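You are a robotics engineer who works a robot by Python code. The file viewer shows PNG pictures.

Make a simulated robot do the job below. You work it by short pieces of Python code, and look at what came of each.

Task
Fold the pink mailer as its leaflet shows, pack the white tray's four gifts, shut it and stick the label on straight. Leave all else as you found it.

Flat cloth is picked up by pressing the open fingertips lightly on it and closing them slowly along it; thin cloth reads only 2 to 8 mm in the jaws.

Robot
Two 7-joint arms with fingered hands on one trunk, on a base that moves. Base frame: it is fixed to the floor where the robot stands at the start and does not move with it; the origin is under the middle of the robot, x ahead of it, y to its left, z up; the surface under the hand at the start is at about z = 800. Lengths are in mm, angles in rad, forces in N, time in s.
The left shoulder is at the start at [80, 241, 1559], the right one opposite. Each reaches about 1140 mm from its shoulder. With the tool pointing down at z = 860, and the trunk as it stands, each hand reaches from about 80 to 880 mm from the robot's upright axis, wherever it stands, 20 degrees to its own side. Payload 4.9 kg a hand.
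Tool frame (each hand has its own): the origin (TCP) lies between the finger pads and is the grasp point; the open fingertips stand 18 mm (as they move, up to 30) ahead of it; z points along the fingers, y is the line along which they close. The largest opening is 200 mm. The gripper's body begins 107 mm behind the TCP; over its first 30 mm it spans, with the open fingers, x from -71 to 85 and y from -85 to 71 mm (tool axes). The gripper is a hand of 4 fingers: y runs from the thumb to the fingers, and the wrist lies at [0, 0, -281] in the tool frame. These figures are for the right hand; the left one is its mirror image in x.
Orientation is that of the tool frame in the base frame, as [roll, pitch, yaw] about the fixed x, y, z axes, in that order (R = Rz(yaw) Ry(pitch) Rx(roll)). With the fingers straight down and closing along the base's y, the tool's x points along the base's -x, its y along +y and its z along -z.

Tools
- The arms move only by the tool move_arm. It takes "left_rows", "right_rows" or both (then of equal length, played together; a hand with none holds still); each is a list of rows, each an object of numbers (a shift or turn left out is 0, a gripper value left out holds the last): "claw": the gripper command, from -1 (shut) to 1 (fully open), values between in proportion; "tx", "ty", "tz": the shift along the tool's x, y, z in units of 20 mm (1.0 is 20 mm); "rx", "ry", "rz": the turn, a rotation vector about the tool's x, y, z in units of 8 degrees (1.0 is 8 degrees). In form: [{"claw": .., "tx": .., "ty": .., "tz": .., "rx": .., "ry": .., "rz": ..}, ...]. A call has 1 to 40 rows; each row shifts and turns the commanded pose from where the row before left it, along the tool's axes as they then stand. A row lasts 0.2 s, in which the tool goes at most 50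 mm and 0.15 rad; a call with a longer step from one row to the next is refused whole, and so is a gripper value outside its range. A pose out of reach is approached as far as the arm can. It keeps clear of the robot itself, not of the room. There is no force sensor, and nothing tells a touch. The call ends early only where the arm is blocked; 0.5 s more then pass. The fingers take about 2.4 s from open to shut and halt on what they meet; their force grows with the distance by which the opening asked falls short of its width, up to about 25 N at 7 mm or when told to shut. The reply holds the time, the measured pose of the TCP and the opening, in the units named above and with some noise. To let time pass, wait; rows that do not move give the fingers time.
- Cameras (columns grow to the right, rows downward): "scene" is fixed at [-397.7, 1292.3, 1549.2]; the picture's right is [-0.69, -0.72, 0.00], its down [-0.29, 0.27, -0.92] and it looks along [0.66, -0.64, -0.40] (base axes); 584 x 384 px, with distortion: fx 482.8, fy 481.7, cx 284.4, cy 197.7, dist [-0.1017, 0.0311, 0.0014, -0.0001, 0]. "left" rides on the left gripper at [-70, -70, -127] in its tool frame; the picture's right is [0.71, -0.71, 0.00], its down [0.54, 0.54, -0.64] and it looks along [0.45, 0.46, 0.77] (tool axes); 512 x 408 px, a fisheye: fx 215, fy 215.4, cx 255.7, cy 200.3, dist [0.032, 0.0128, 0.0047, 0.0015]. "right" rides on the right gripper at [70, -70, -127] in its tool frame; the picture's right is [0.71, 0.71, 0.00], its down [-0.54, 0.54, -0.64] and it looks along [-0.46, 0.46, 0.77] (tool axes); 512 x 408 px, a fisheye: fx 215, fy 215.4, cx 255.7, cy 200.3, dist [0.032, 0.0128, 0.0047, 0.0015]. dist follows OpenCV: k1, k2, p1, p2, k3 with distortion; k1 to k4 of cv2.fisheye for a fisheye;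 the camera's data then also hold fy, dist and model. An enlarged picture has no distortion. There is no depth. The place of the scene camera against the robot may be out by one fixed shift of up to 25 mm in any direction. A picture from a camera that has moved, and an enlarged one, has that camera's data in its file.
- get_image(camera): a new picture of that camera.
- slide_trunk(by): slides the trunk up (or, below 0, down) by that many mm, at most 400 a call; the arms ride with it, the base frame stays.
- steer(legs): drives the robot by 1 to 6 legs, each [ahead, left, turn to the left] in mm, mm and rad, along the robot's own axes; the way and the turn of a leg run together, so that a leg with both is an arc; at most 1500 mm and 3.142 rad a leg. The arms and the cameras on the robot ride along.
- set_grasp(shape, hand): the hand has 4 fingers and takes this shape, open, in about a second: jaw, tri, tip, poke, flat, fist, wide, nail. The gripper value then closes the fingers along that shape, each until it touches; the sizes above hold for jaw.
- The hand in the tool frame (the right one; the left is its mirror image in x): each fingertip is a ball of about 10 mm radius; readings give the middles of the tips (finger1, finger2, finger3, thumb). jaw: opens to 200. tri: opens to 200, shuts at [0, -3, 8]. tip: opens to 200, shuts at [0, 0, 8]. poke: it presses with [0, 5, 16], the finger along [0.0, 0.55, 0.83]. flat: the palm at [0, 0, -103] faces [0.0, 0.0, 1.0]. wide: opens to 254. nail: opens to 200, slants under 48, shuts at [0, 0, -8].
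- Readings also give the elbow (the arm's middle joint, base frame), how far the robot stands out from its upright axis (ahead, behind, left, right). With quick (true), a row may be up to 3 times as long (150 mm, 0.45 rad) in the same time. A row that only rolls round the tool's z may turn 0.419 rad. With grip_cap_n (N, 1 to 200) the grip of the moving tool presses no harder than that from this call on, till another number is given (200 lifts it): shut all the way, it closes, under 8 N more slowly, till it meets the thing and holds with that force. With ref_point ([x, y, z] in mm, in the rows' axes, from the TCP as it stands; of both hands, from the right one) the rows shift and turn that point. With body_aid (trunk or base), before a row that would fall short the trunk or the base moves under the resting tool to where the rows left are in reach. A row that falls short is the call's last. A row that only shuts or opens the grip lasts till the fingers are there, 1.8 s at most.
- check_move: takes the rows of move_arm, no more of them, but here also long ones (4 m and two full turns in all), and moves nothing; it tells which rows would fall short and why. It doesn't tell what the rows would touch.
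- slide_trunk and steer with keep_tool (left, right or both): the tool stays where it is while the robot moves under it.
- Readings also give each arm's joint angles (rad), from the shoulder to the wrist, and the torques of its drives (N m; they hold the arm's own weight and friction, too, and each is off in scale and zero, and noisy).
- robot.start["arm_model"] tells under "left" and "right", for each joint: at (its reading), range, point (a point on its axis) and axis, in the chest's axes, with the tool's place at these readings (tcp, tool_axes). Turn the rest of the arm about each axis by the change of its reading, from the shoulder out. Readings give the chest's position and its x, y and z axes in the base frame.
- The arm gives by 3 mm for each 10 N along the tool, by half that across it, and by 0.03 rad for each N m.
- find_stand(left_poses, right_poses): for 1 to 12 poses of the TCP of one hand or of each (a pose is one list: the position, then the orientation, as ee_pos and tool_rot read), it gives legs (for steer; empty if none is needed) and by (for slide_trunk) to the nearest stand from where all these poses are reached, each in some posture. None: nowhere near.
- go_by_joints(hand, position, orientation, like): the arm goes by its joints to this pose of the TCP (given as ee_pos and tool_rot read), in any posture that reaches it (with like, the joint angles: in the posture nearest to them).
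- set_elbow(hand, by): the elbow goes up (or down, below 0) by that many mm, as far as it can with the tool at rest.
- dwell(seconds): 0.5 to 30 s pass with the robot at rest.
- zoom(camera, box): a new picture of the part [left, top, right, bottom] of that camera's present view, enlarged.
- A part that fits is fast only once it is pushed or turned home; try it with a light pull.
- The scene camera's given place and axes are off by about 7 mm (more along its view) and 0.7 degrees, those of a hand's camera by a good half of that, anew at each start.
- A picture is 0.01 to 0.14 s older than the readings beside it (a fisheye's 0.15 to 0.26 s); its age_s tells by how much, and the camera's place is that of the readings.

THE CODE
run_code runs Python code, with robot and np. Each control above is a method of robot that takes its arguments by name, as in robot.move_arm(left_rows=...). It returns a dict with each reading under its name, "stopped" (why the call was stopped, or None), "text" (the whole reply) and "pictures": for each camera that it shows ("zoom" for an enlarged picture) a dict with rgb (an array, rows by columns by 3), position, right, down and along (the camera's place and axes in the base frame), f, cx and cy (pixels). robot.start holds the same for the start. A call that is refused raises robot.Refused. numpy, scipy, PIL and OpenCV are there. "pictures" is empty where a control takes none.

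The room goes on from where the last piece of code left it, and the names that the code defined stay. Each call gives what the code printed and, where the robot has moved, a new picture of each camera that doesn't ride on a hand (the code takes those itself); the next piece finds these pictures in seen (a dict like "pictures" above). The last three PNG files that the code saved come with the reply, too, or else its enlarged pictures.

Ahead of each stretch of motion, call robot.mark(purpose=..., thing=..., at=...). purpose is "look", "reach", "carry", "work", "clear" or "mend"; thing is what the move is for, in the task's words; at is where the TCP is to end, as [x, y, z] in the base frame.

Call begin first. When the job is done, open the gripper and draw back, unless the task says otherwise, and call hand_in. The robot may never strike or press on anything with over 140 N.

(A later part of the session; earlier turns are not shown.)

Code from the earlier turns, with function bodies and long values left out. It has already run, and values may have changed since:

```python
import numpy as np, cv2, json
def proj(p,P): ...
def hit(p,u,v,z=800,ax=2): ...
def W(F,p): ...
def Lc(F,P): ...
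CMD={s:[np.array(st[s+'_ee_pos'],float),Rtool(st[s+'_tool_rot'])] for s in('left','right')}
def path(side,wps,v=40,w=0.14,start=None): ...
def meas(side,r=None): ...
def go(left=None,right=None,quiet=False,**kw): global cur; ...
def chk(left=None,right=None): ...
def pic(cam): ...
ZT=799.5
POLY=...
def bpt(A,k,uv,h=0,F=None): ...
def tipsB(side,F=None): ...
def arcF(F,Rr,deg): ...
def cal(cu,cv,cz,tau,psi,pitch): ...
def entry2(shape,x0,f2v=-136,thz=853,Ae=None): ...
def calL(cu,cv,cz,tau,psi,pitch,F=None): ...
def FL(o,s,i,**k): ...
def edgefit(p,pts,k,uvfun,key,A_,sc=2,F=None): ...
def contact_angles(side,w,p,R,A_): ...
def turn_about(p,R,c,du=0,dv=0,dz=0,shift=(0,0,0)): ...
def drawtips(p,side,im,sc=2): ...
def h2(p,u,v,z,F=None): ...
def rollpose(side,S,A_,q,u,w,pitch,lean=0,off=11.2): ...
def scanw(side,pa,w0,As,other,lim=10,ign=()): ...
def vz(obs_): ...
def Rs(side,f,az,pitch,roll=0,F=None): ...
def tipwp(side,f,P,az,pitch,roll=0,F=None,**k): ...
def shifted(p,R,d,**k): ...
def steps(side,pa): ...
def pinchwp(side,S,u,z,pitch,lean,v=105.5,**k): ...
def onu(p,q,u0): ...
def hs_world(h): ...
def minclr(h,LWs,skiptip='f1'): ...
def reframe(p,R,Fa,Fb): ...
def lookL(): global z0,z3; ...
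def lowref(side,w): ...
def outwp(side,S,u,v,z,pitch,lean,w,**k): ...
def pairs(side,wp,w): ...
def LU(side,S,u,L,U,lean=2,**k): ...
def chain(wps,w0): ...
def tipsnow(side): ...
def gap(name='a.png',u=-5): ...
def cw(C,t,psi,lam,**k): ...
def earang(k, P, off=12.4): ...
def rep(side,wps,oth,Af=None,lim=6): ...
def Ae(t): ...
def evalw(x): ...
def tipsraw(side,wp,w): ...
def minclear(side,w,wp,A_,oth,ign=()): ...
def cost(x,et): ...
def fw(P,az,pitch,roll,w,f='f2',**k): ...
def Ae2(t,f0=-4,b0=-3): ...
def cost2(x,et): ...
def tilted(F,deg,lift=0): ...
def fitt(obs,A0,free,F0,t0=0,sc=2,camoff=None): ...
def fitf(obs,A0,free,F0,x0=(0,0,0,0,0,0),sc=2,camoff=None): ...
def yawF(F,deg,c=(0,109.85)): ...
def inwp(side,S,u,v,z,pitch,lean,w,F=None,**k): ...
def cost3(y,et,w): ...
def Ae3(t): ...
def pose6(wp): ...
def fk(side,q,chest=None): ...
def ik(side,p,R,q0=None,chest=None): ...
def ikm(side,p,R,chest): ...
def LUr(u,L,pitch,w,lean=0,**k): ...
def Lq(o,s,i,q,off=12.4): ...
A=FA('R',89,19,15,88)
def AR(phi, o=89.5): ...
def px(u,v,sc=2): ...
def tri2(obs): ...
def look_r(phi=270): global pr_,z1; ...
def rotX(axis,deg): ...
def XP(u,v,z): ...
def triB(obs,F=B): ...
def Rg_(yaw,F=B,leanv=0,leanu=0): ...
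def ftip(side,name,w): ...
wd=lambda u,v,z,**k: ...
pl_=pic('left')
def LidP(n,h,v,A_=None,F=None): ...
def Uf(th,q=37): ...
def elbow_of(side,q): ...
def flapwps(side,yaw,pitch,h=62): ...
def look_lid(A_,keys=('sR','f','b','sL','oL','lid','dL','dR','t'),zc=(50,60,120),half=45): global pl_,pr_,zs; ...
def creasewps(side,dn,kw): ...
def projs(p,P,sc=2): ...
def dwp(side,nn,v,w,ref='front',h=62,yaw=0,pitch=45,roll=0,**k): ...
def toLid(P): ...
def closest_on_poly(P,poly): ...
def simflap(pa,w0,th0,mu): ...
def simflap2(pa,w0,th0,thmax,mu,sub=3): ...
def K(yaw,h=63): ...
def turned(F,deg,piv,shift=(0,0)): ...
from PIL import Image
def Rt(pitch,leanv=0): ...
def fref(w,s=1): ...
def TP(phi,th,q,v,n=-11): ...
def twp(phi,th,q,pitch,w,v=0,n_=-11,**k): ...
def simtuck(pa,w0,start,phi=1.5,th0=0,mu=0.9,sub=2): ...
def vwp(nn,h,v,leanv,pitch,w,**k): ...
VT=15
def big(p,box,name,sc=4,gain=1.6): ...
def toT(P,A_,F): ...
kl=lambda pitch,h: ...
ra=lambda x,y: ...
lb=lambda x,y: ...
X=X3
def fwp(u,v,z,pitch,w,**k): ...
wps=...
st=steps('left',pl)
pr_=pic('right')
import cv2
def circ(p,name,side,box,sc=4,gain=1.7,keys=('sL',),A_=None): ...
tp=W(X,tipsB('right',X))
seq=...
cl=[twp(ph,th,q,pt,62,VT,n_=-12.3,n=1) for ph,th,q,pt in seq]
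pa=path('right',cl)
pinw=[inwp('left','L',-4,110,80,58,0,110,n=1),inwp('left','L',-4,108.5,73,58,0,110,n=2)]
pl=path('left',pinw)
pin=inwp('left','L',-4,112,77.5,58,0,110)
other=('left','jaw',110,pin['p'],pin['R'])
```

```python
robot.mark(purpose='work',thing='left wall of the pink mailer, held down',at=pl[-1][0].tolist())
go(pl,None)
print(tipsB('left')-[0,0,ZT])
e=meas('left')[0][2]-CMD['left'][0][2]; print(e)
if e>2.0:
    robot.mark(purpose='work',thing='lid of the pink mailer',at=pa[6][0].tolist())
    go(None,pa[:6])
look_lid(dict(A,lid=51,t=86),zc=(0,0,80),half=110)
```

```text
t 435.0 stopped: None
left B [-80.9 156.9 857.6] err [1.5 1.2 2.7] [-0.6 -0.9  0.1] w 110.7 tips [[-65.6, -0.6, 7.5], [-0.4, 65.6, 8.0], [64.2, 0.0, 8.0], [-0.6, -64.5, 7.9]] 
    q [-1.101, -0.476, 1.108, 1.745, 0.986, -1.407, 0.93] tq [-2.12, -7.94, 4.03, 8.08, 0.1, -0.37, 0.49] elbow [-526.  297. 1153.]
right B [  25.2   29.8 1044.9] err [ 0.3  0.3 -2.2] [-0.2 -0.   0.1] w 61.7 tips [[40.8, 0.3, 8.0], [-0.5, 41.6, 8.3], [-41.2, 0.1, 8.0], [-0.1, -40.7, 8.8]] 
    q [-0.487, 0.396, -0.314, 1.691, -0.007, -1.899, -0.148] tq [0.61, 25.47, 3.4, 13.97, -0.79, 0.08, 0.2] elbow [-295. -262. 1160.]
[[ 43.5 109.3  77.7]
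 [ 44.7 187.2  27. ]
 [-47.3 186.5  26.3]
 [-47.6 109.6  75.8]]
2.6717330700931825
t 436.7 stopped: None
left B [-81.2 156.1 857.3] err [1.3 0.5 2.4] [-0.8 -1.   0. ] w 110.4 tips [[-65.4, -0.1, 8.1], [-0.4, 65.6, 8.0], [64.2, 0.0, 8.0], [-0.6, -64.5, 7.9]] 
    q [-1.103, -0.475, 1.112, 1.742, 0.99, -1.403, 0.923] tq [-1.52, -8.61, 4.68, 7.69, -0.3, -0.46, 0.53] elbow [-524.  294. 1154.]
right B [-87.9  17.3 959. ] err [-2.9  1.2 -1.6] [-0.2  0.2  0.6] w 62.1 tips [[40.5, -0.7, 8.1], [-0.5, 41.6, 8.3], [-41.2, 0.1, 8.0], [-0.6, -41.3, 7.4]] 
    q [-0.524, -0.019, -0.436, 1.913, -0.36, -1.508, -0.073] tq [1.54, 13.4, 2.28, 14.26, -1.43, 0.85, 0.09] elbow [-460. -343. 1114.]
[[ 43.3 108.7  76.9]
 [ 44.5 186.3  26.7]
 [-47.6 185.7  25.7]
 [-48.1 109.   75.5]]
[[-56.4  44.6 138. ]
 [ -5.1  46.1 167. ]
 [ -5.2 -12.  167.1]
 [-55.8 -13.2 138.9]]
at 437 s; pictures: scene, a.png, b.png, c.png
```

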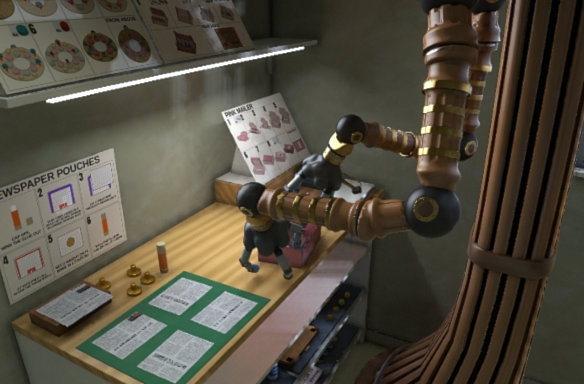

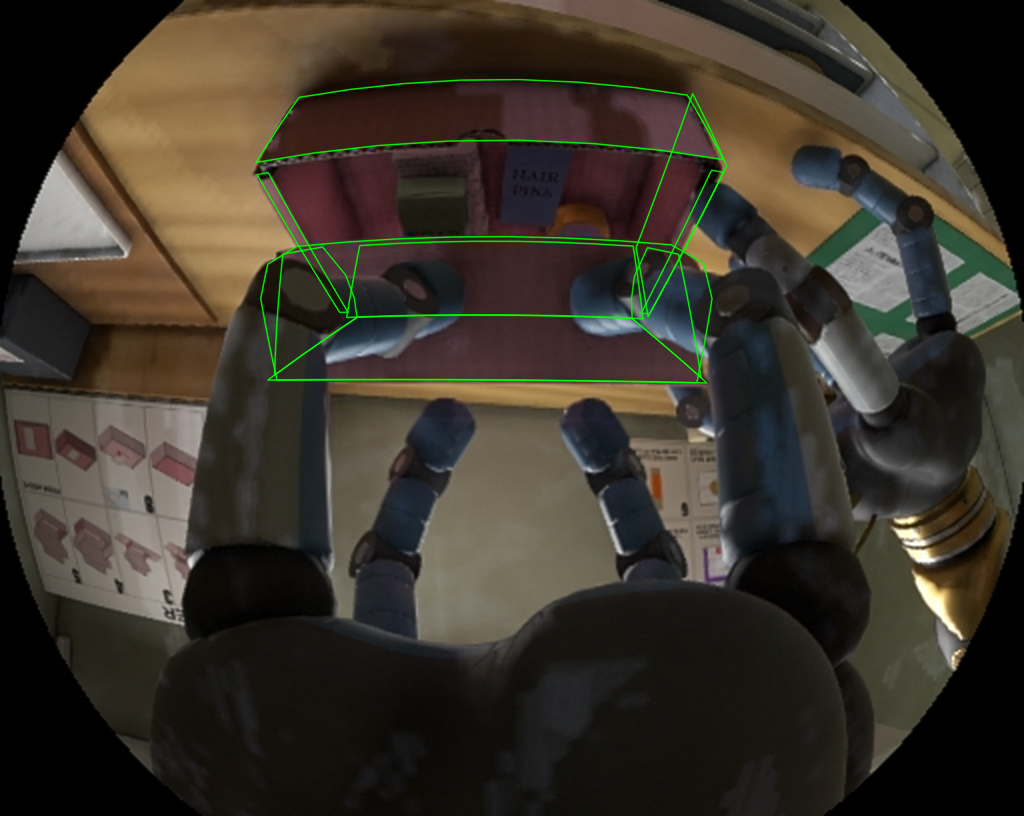

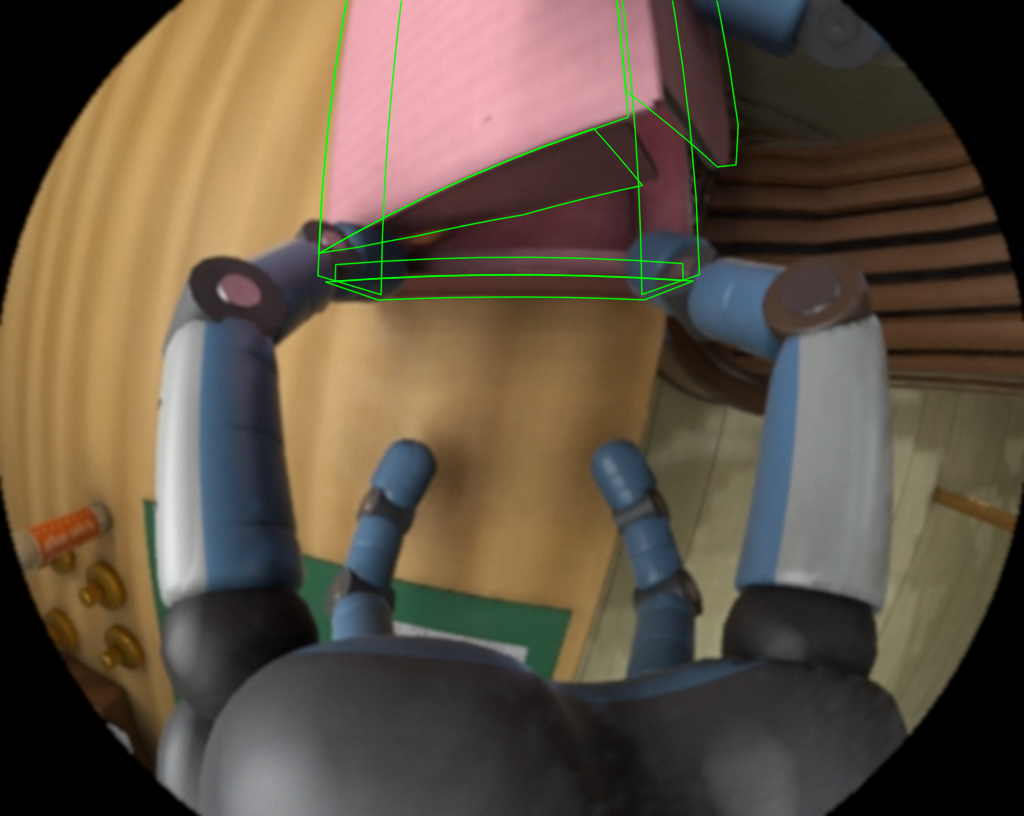

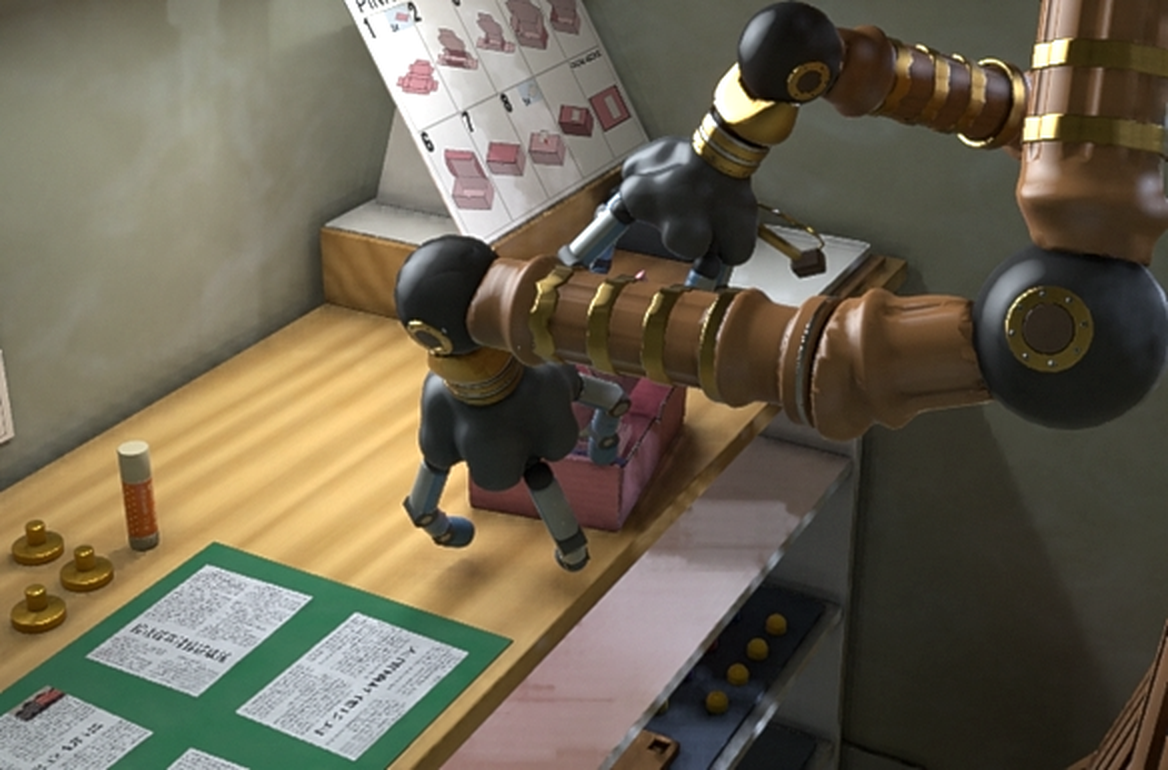

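```python
circ(pr_,'a.png','left',(600,100,900,320),8,2.2)
big(pl_,(540,0,840,300),'b.png',6,1.6)
big(pr_,(230,60,770,420),'c.png',4,2.2)
```

```text
at 437 s; pictures: a.png, b.png, c.png
```

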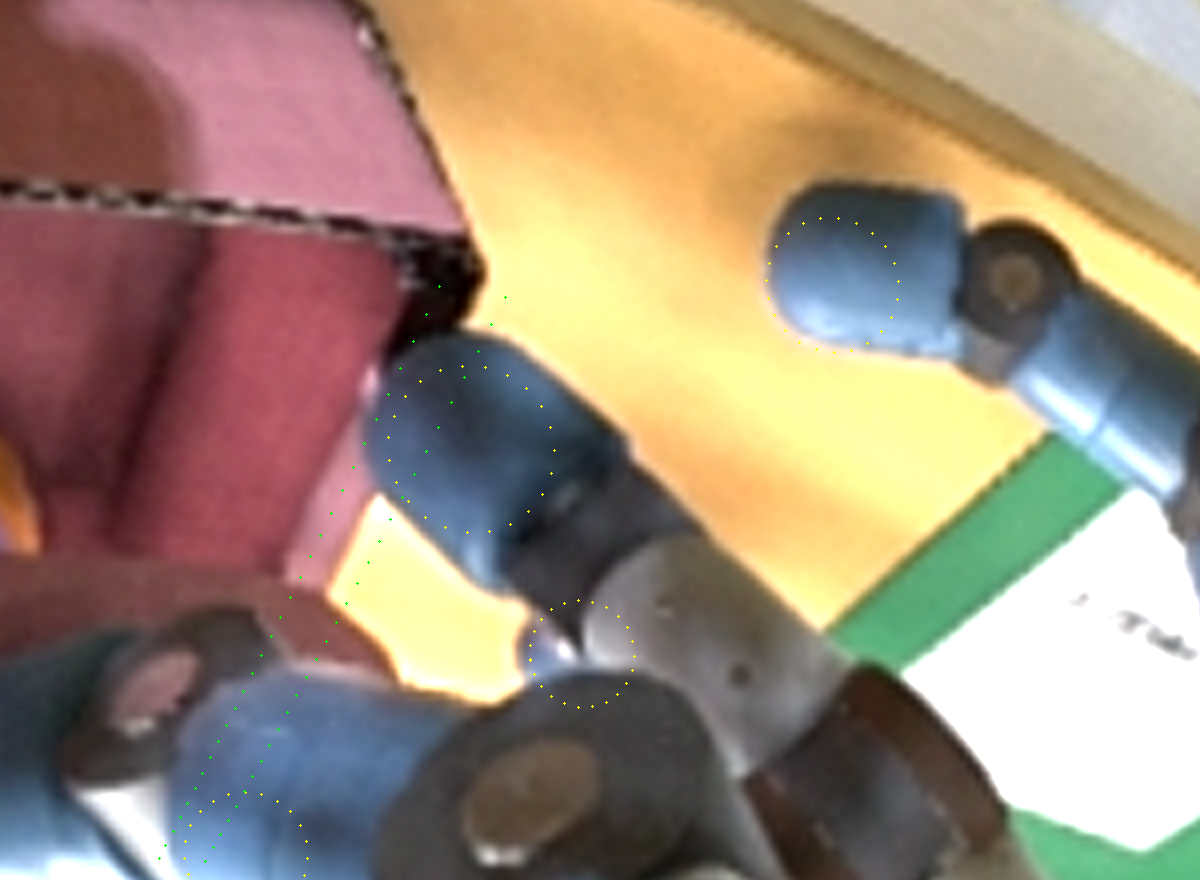

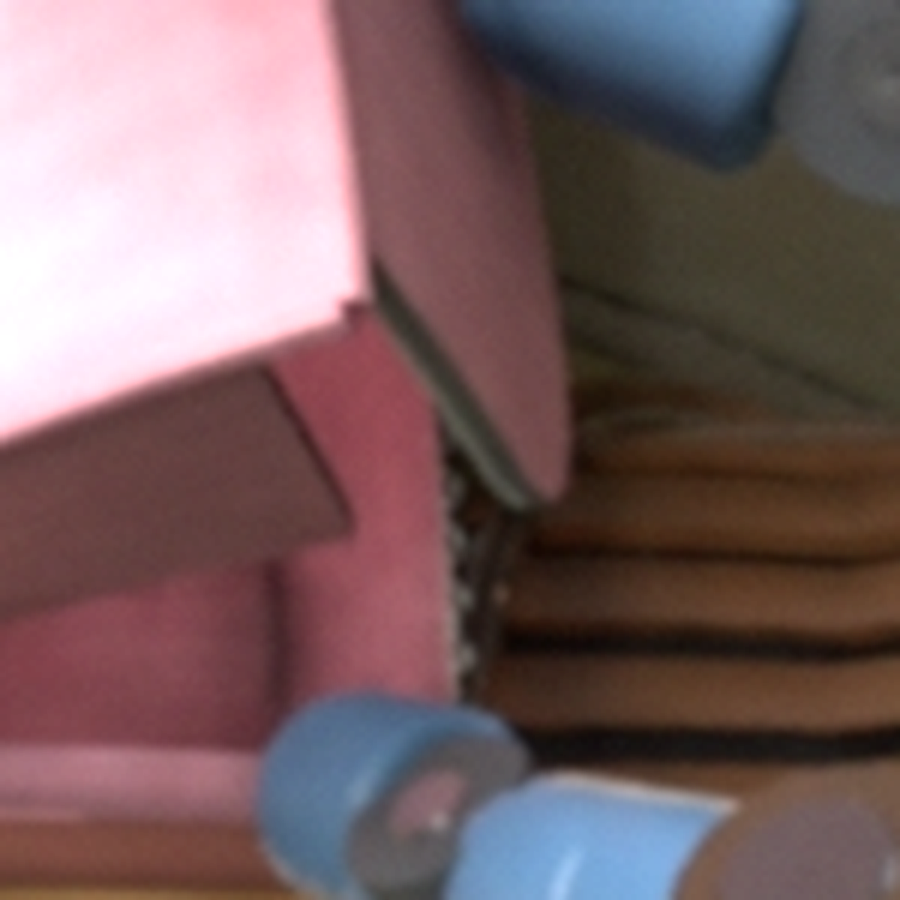

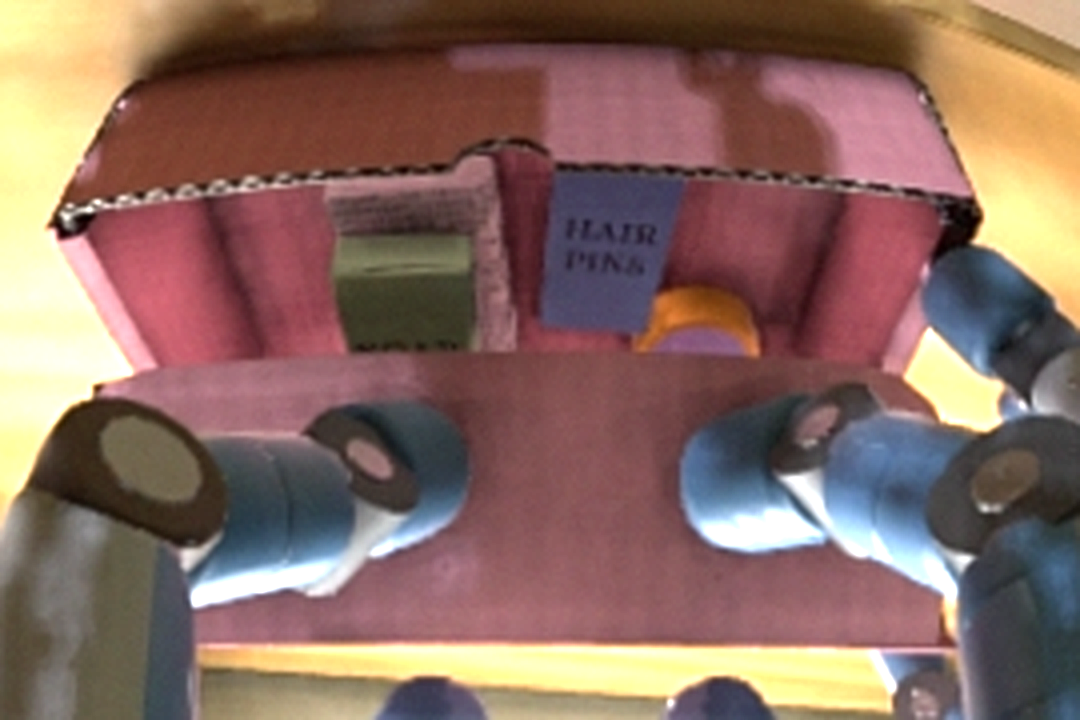

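```python
rc=lambda x,y:(230+x/2,60+y/2); lb=lambda x,y:(540+x/3,y/3)
obs=[(pr_,rc(55,222),'f',(-129.5,-106)),(pr_,rc(972,200),'f',(-129.5,106)),(pr_,rc(140,82),'base',(-67.5,-106,0)),(pr_,rc(912,70),'base',(-67.5,106,0)),
(pr_,rc(945,642),'t',(257.7,92.5,0)),(pr_,rc(845,357),'t',(315,72,0)),(pr_,rc(165,365),'t',(315,-72,0)),
(pl_,lb(345,312),'lid',(257.7,97.5,0)),(pl_,lb(552,502),'t',(309,86.5,0)),(pl_,lb(355,530),'dL',(233,151,0)),(pl_,lb(460,690),'f',(-129.5,96))]
A3,X3,_=fitt(obs[:10],dict(A,lid=52,t=88),['lid','t','dL'],X,camoff=[pl_])
A2,X2,_=fitt(obs[:7],dict(A,lid=52,t=88),['lid','t'],X)
tp=W(X,tipsB('right',X))
for A_,F in ((A3,X3),(A2,X2)): print([toT(t,A_,F).round(1) for t in tp],(Lc(X,bpt(A_,'t',(315,0),0,F))-[0,0,ZT]).round(1))
```

```text
shift [2.3 0.4 1.1] tilt -0.1 cam [ 3.7 -0.4 -5.6] {'lid': 52.0, 't': 96.7, 'dL': 102.7} res [0.7 1.8 0.5 1.  3.3 2.3 1.3 1.4 1.3 0.4]
shift [2.1 0.1 0.9] tilt 0.0 cam [-0. -0.  0.] {'lid': 52.2, 't': 100.1} res [0.5 1.8 0.8 1.  3.3 1.4 1. ]
[array([ 30.8, -20.9]), array([-22.8,   3.7]), array([-22.2,   2.6]), array([ 30.4, -21.9])] [-54.1  -0.7 104.3]
[array([ 28.8, -22.7]), array([-23.1,   5.3]), array([-22.6,   4.3]), array([ 28.3, -23.4])] [-51.7  -0.8 101.8]
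at 437 s; pictures: none, as the robot has not moved
```

```python
def outl(p,name,box,cands,sc=6,gain=1.7,keys=('t','f')):
    x0,y0,x1,y1=box
    im=np.clip(cv2.resize(p['rgb'],None,fx=sc,fy=sc,interpolation=cv2.INTER_CUBIC)*gain,0,255).astype('uint8').copy()
    for (A_,F),col in zip(cands,((0,255,0),(255,255,0),(0,255,255))):
        for k in keys:
            P=POLY[k]
            for i in range(len(P)):
                a,b=np.array(P[i]),np.array(P[(i+1)%len(P)])
                for s in np.linspace(0,1,max(3,int(np.linalg.norm(b-a)/2))):
                    u=np.ravel(proj(p,bpt(A_,k,a+(b-a)*s,0,F))); cv2.circle(im,(int((u[0]+.5)*sc),int((u[1]+.5)*sc)),1,col,-1)
    Image.fromarray(im[y0*sc//2:y1*sc//2,x0*sc//2:x1*sc//2]).save(name)
c=[(dict(A,lid=51.5,t=85),X),(dict(A,lid=52,t=96),X3)]
outl(pl_,'b.png',(540,0,840,300),c)
outl(pr_,'a.png',(230,60,770,420),c,4,2.2)
for A_,F in c: print([toT(t,A_,F).round(1) for t in tp])
```

```text
[array([ 34.4, -12.9]), array([-23.1,  -0.1]), array([-23.1,  -0.3]), array([ 33.4, -13.2])]
[array([ 30.9, -20.6]), array([-22.9,   3.4]), array([-22.3,   2.4]), array([ 30.5, -21.5])]
at 437 s; pictures: b.png, a.png
```

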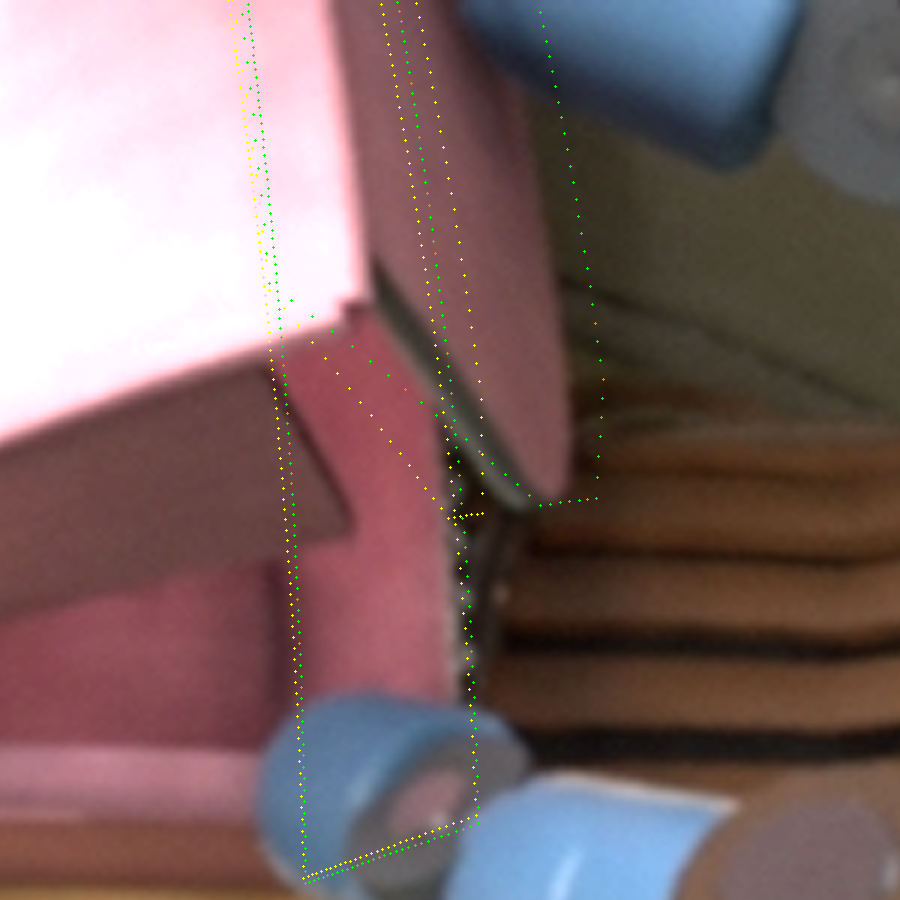

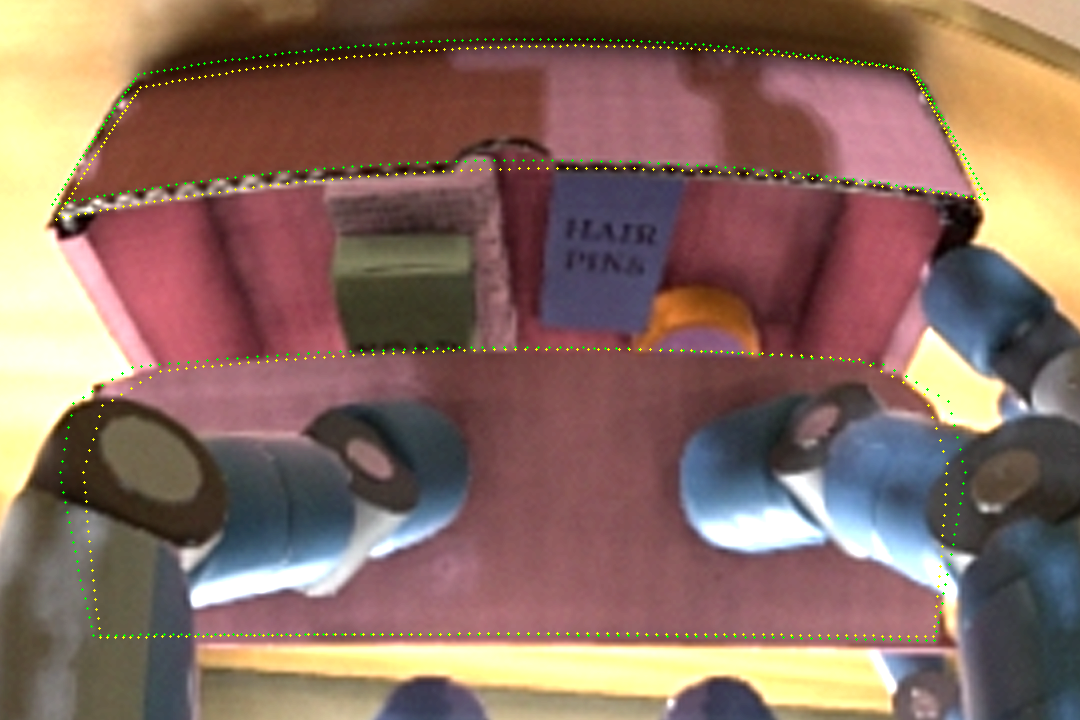

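```python
seq2=[(58,93,30,57),(65,97,28,56),(72,97,26.5,56)]
pa=path('right',[twp(ph,th,q,pt,62,VT,n_=-12.3,n=1) for ph,th,q,pt in seq2])
robot.mark(purpose='work',thing='lid of the pink mailer',at=pa[-1][0].tolist())
go(None,pa)
look_lid(dict(A,lid=72,t=96),zc=(0,0,80),half=110)
```

```text
t 437.8 stopped: None
left B [-81.1 156.2 857.3] err [1.3 0.6 2.4] [-0.8 -1.  -0.1] w 110.4 tips [[-65.4, -0.1, 8.1], [-0.4, 65.6, 8.0], [64.2, 0.0, 8.0], [-0.6, -64.5, 7.9]] 
    q [-1.103, -0.476, 1.112, 1.742, 0.99, -1.405, 0.923] tq [-2.17, -9.24, 5.23, 7.25, -0.32, -0.32, 0.61] elbow [-524.  294. 1154.]
right B [-100.    12.7  911.9] err [-1.3 -0.8 -1.3] [-0.3  0.1  0.6] w 60.9 tips [[42.9, 0.1, 8.6], [-0.5, 41.6, 8.3], [-41.2, 0.1, 8.0], [-0.9, -41.3, 7.7]] 
    q [-0.534, -0.099, -0.442, 1.843, -0.457, -1.328, -0.003] tq [1.79, 12.18, 1.96, 15.87, -1.86, 0.98, 0.15] elbow [-489. -360. 1112.]
[[ 43.2 108.7  76.9]
 [ 44.6 186.3  26.7]
 [-47.5 185.8  25.7]
 [-48.1 109.2  75.5]]
[[-68.2  44.5  88.2]
 [-18.5  43.8 122. ]
 [-18.6 -14.3 122.2]
 [-66.7 -15.7  90.2]]
at 438 s; pictures: scene, a.png, b.png, c.png
```

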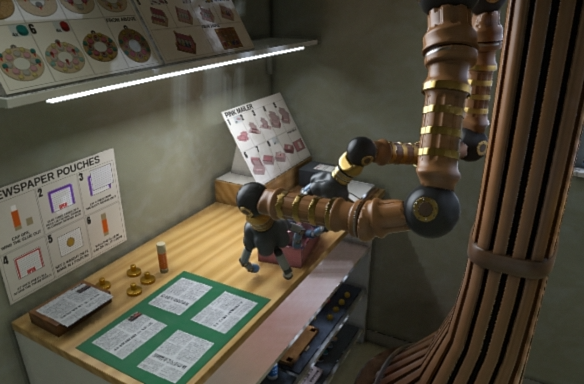

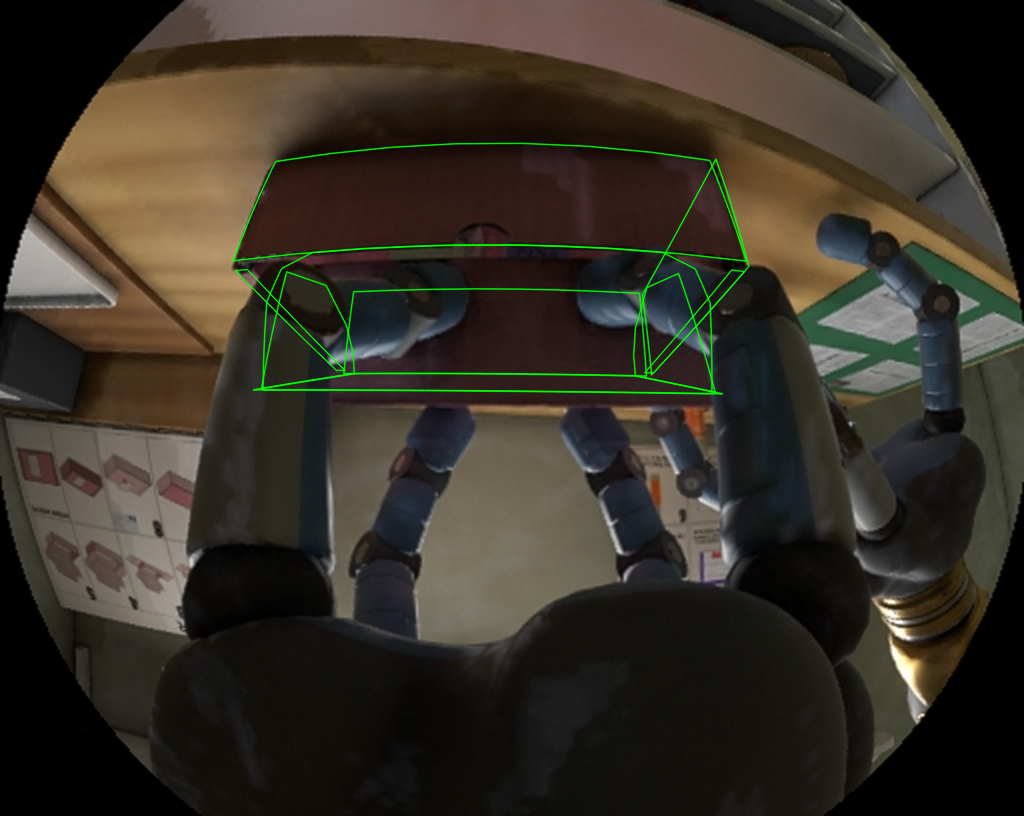

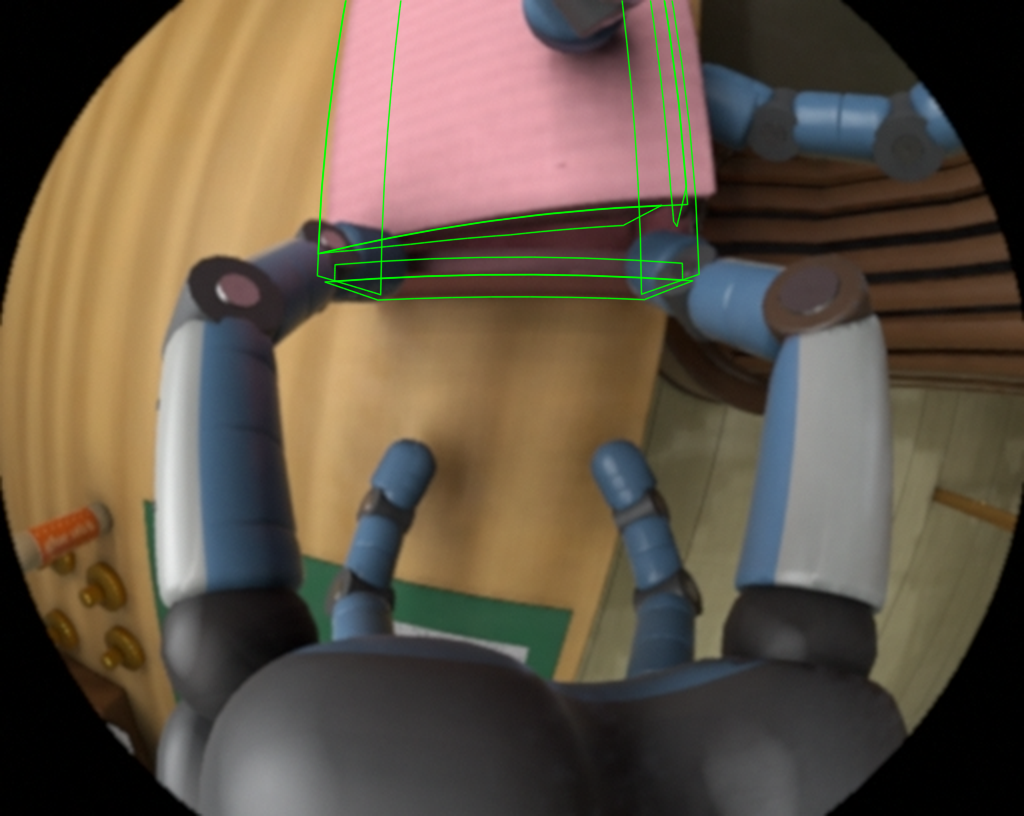

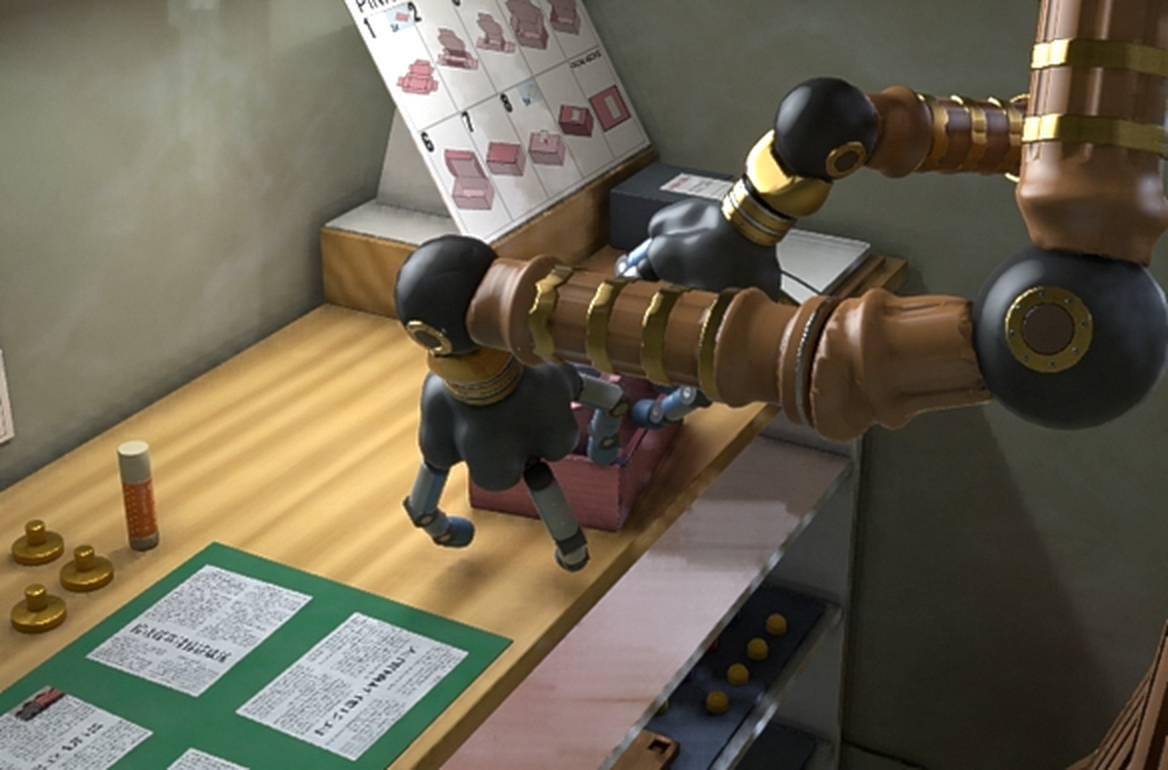

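```python
pa=path('right',[dict(p=CMD['right'][0]+X['R']@np.array([-0.5,0,-9.5]),n=2)])
robot.mark(purpose='work',thing='lid of the pink mailer',at=pa[-1][0].tolist())
go(None,pa)
look_lid(dict(A,lid=75,t=96),zc=(0,0,80),half=110)
big(pr_,(200,120,800,460),'c.png',4,2.6)
```

```text
t 438.8 stopped: None
left B [-81.2 156.1 857.3] err [1.3 0.5 2.4] [-0.8 -1.   0. ] w 110.4 tips [[-65.4, -0.1, 8.1], [-0.4, 65.6, 8.0], [64.2, 0.0, 8.0], [-0.6, -64.5, 7.9]] 
    q [-1.103, -0.476, 1.112, 1.742, 0.988, -1.405, 0.923] tq [-2.02, -8.8, 4.96, 7.56, -0.28, -0.44, 0.56] elbow [-524.  294. 1154.]
right B [-100.5   12.8  902.5] err [-1.3 -0.7 -1.2] [-0.3 -0.1  0.1] w 61.4 tips [[42.7, -1.0, 9.4], [-1.3, 40.9, 7.6], [-41.2, 0.1, 8.0], [-0.9, -41.3, 7.7]] 
    q [-0.534, -0.099, -0.443, 1.822, -0.463, -1.309, 0.014] tq [1.44, 11.35, 1.3, 14.73, -1.69, 0.84, 0.28] elbow [-489. -360. 1112.]
[[ 43.3 108.7  76.9]
 [ 44.5 186.3  26.7]
 [-47.6 185.7  25.7]
 [-48.1 109.   75.5]]
[[-68.5  43.9  77.8]
 [-19.2  42.7 113.2]
 [-19.3 -14.3 112.9]
 [-67.4 -15.4  80.8]]
at 439 s; pictures: scene, a.png, b.png, c.png
```

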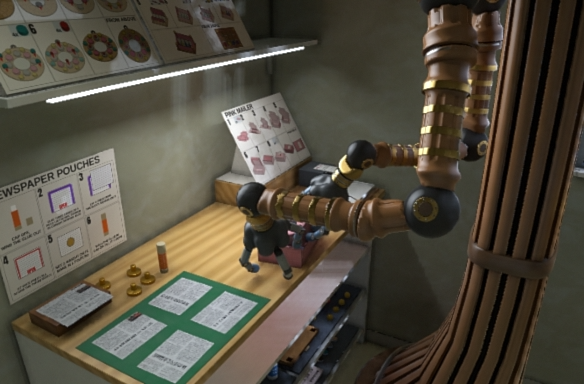

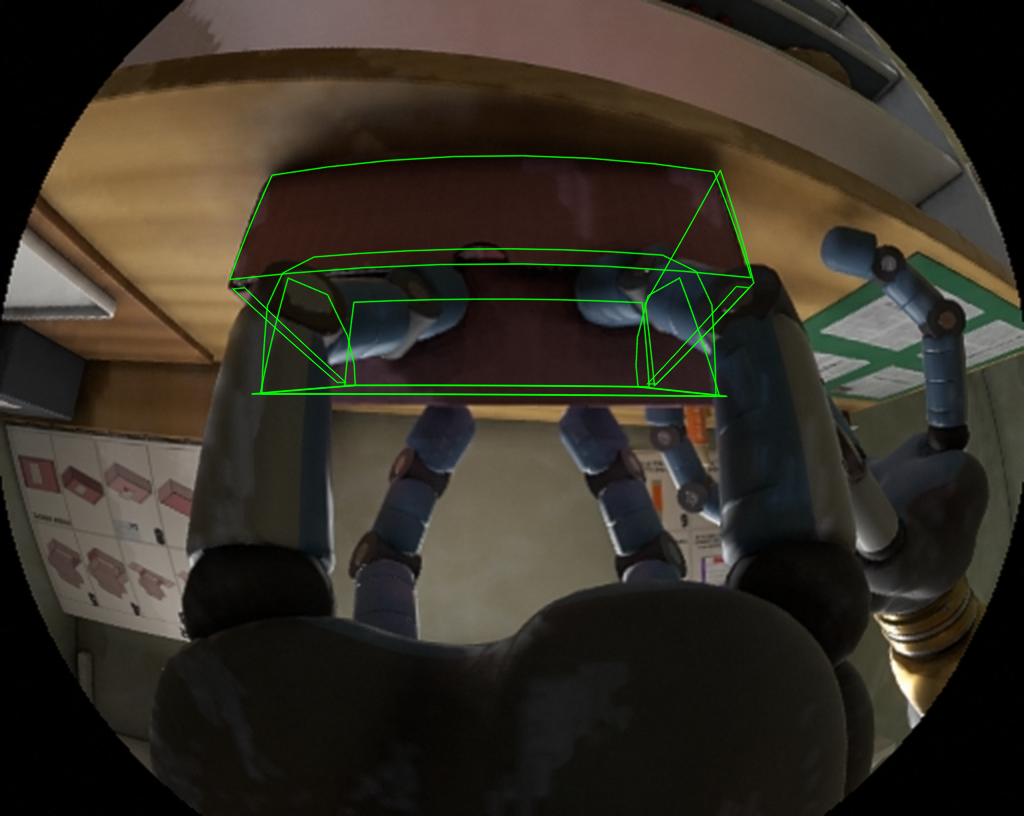

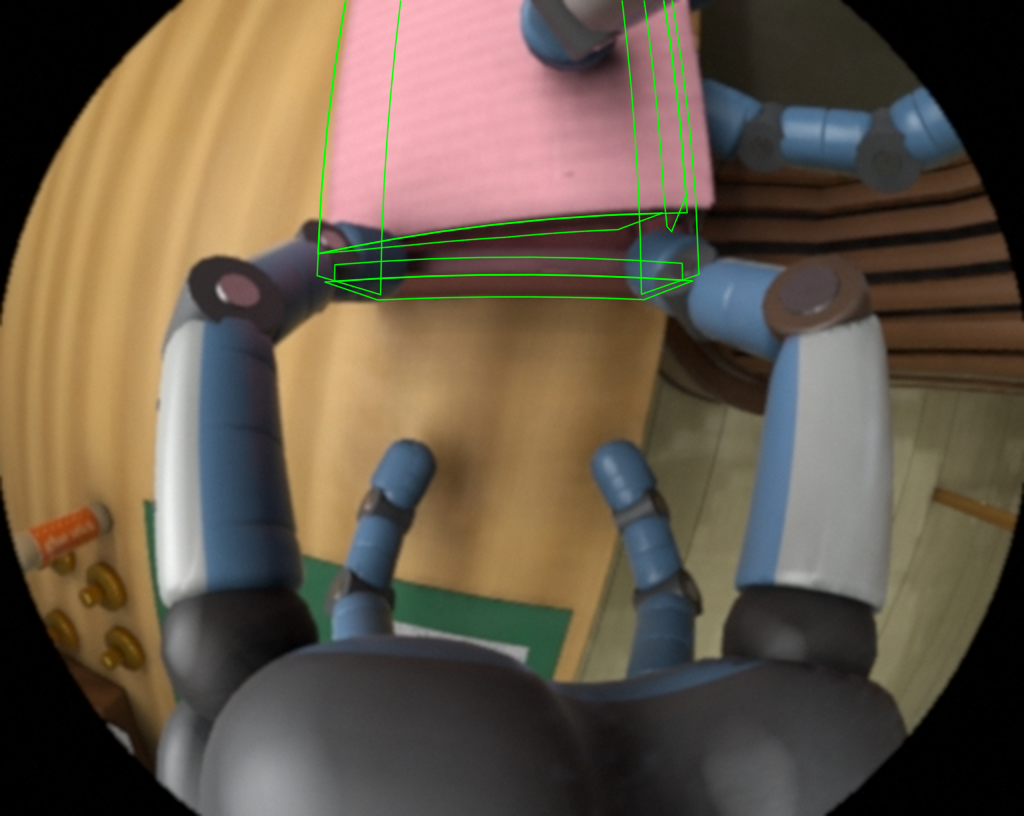

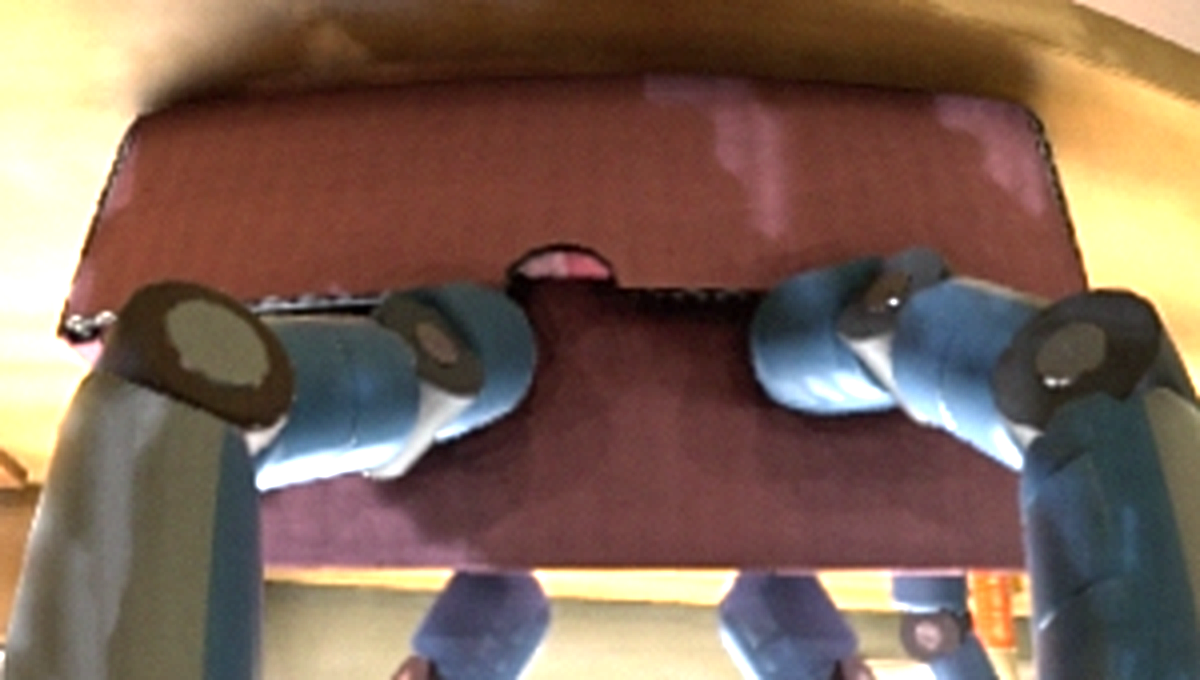

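```python
def uwp(u,z,pitch,w,**k):
    R=Rt(pitch); r=fref(w,-1); return dict(p=XP(u,VT,z)-R@r,R=R,ref=r,**k)
c0=Lc(X,CMD['right'][0]+CMD['right'][1]@fref(62,-1))-[0,0,ZT]; print(c0)
du,dz=c0[0]+19.2,c0[2]-113
wps=chain([uwp(-18+du,105+dz,64,62,n=2),uwp(-20.5+du,98+dz,72,62,n=2),uwp(-21+du,91+dz,79,80,g=80,n=2),uwp(-22+du,83+dz,81,92,g=92,n=1),uwp(-23+du,77+dz,82,92,n=1)],62)
pa=path('right',wps); print(steps('right',pa))
pl=path('left',[dict(n=3),inwp('left','L',-4,112,84,58,0,110,n=1),inwp('left','L',-10,160,150,58,0,110,n=3)])
other=('left','jaw',110,*meas('left')[:2])
scanw('right',pa,62,dict(A,lid=10),other,lim=8)
chk(pl,pa)
robot.mark(purpose='work',thing='lid of the pink mailer',at=pa[-1][0].tolist())
go(pl,pa)
look_lid(dict(A,lid=94.5,t=86),zc=(0,0,60),half=110)
```

```text
[-18.16255352  15.         113.81302556]
[(2, np.float64(4.0)), (2, np.float64(4.0)), (2, np.float64(4.0)), (2, np.float64(4.0)), (4, np.float64(3.5)), (4, np.float64(3.5)), (9, np.float64(2.0)), (5, np.float64(1.0))]
0 62 [(6.0, 'r:f1.tip', 'f')]
1 62 [(5.3, 'r:f1.tip', 'f')]
2 62 [(5.5, 'r:f1.tip', 'f')]
3 62 [(6.2, 'r:f1.tip', 'f')]
4 71 [(7.9, 'r:f1.tip', 'f')]
5 80 []
6 92 []
7 92 []
every row is in reach
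left fingertips at the last pose, as now bent (base frame): [[495.0, 514.0, 948.0], [459.0, 584.0, 900.0], [378.0, 542.0, 900.0], [412.0, 473.0, 948.0]]
right fingertips at the last pose, as now bent (base frame): [[432.0, 352.0, 865.0], [487.0, 378.0, 874.0], [512.0, 327.0, 874.0], [461.0, 301.0, 866.0]]
t 440.9 stopped: None
left B [-97.2 204.5 930.7] err [ 0.6 -0.6 -1.2] [ 0.   0.1 -0.1] w 110.3 tips [[-65.4, -0.1, 8.1], [-0.4, 65.6, 8.0], [64.8, -0.8, 8.3], [-0.6, -64.5, 7.9]] 
    q [-1.091, -0.552, 1.204, 1.887, 1.059, -1.552, 0.981] tq [-1.68, -11.07, 8.99, 10.39, 1.17, -0.05, 0.36] elbow [-541.  325. 1170.]
right B [-114.7   10.1  877.9] err [-0.2 -0.4 -1.8] [-0.2 -0.2  0.1] w 92.5 tips [[55.5, -0.4, 8.0], [1.3, 57.8, 7.6], [-57.3, 0.0, 7.5], [-0.1, -56.5, 8.5]] 
    q [-0.492, 0.087, -0.403, 1.689, -0.061, -1.662, -0.086] tq [0.77, 14.84, 1.87, 14.08, -1.05, -0.12, 0.19] elbow [-413. -319. 1117.]
[[ 36.6 158.8 148.8]
 [ 37.2 237.3  99.9]
 [-55.9 236.5 100.2]
 [-54.7 159.3 148.9]]
[[-100.6   53.4   64.7]
 [ -22.    56.4   76.3]
 [ -21.3  -25.9   76.9]
 [-100.8  -25.5   64.5]]
at 441 s; pictures: scene, a.png, b.png, c.png
```

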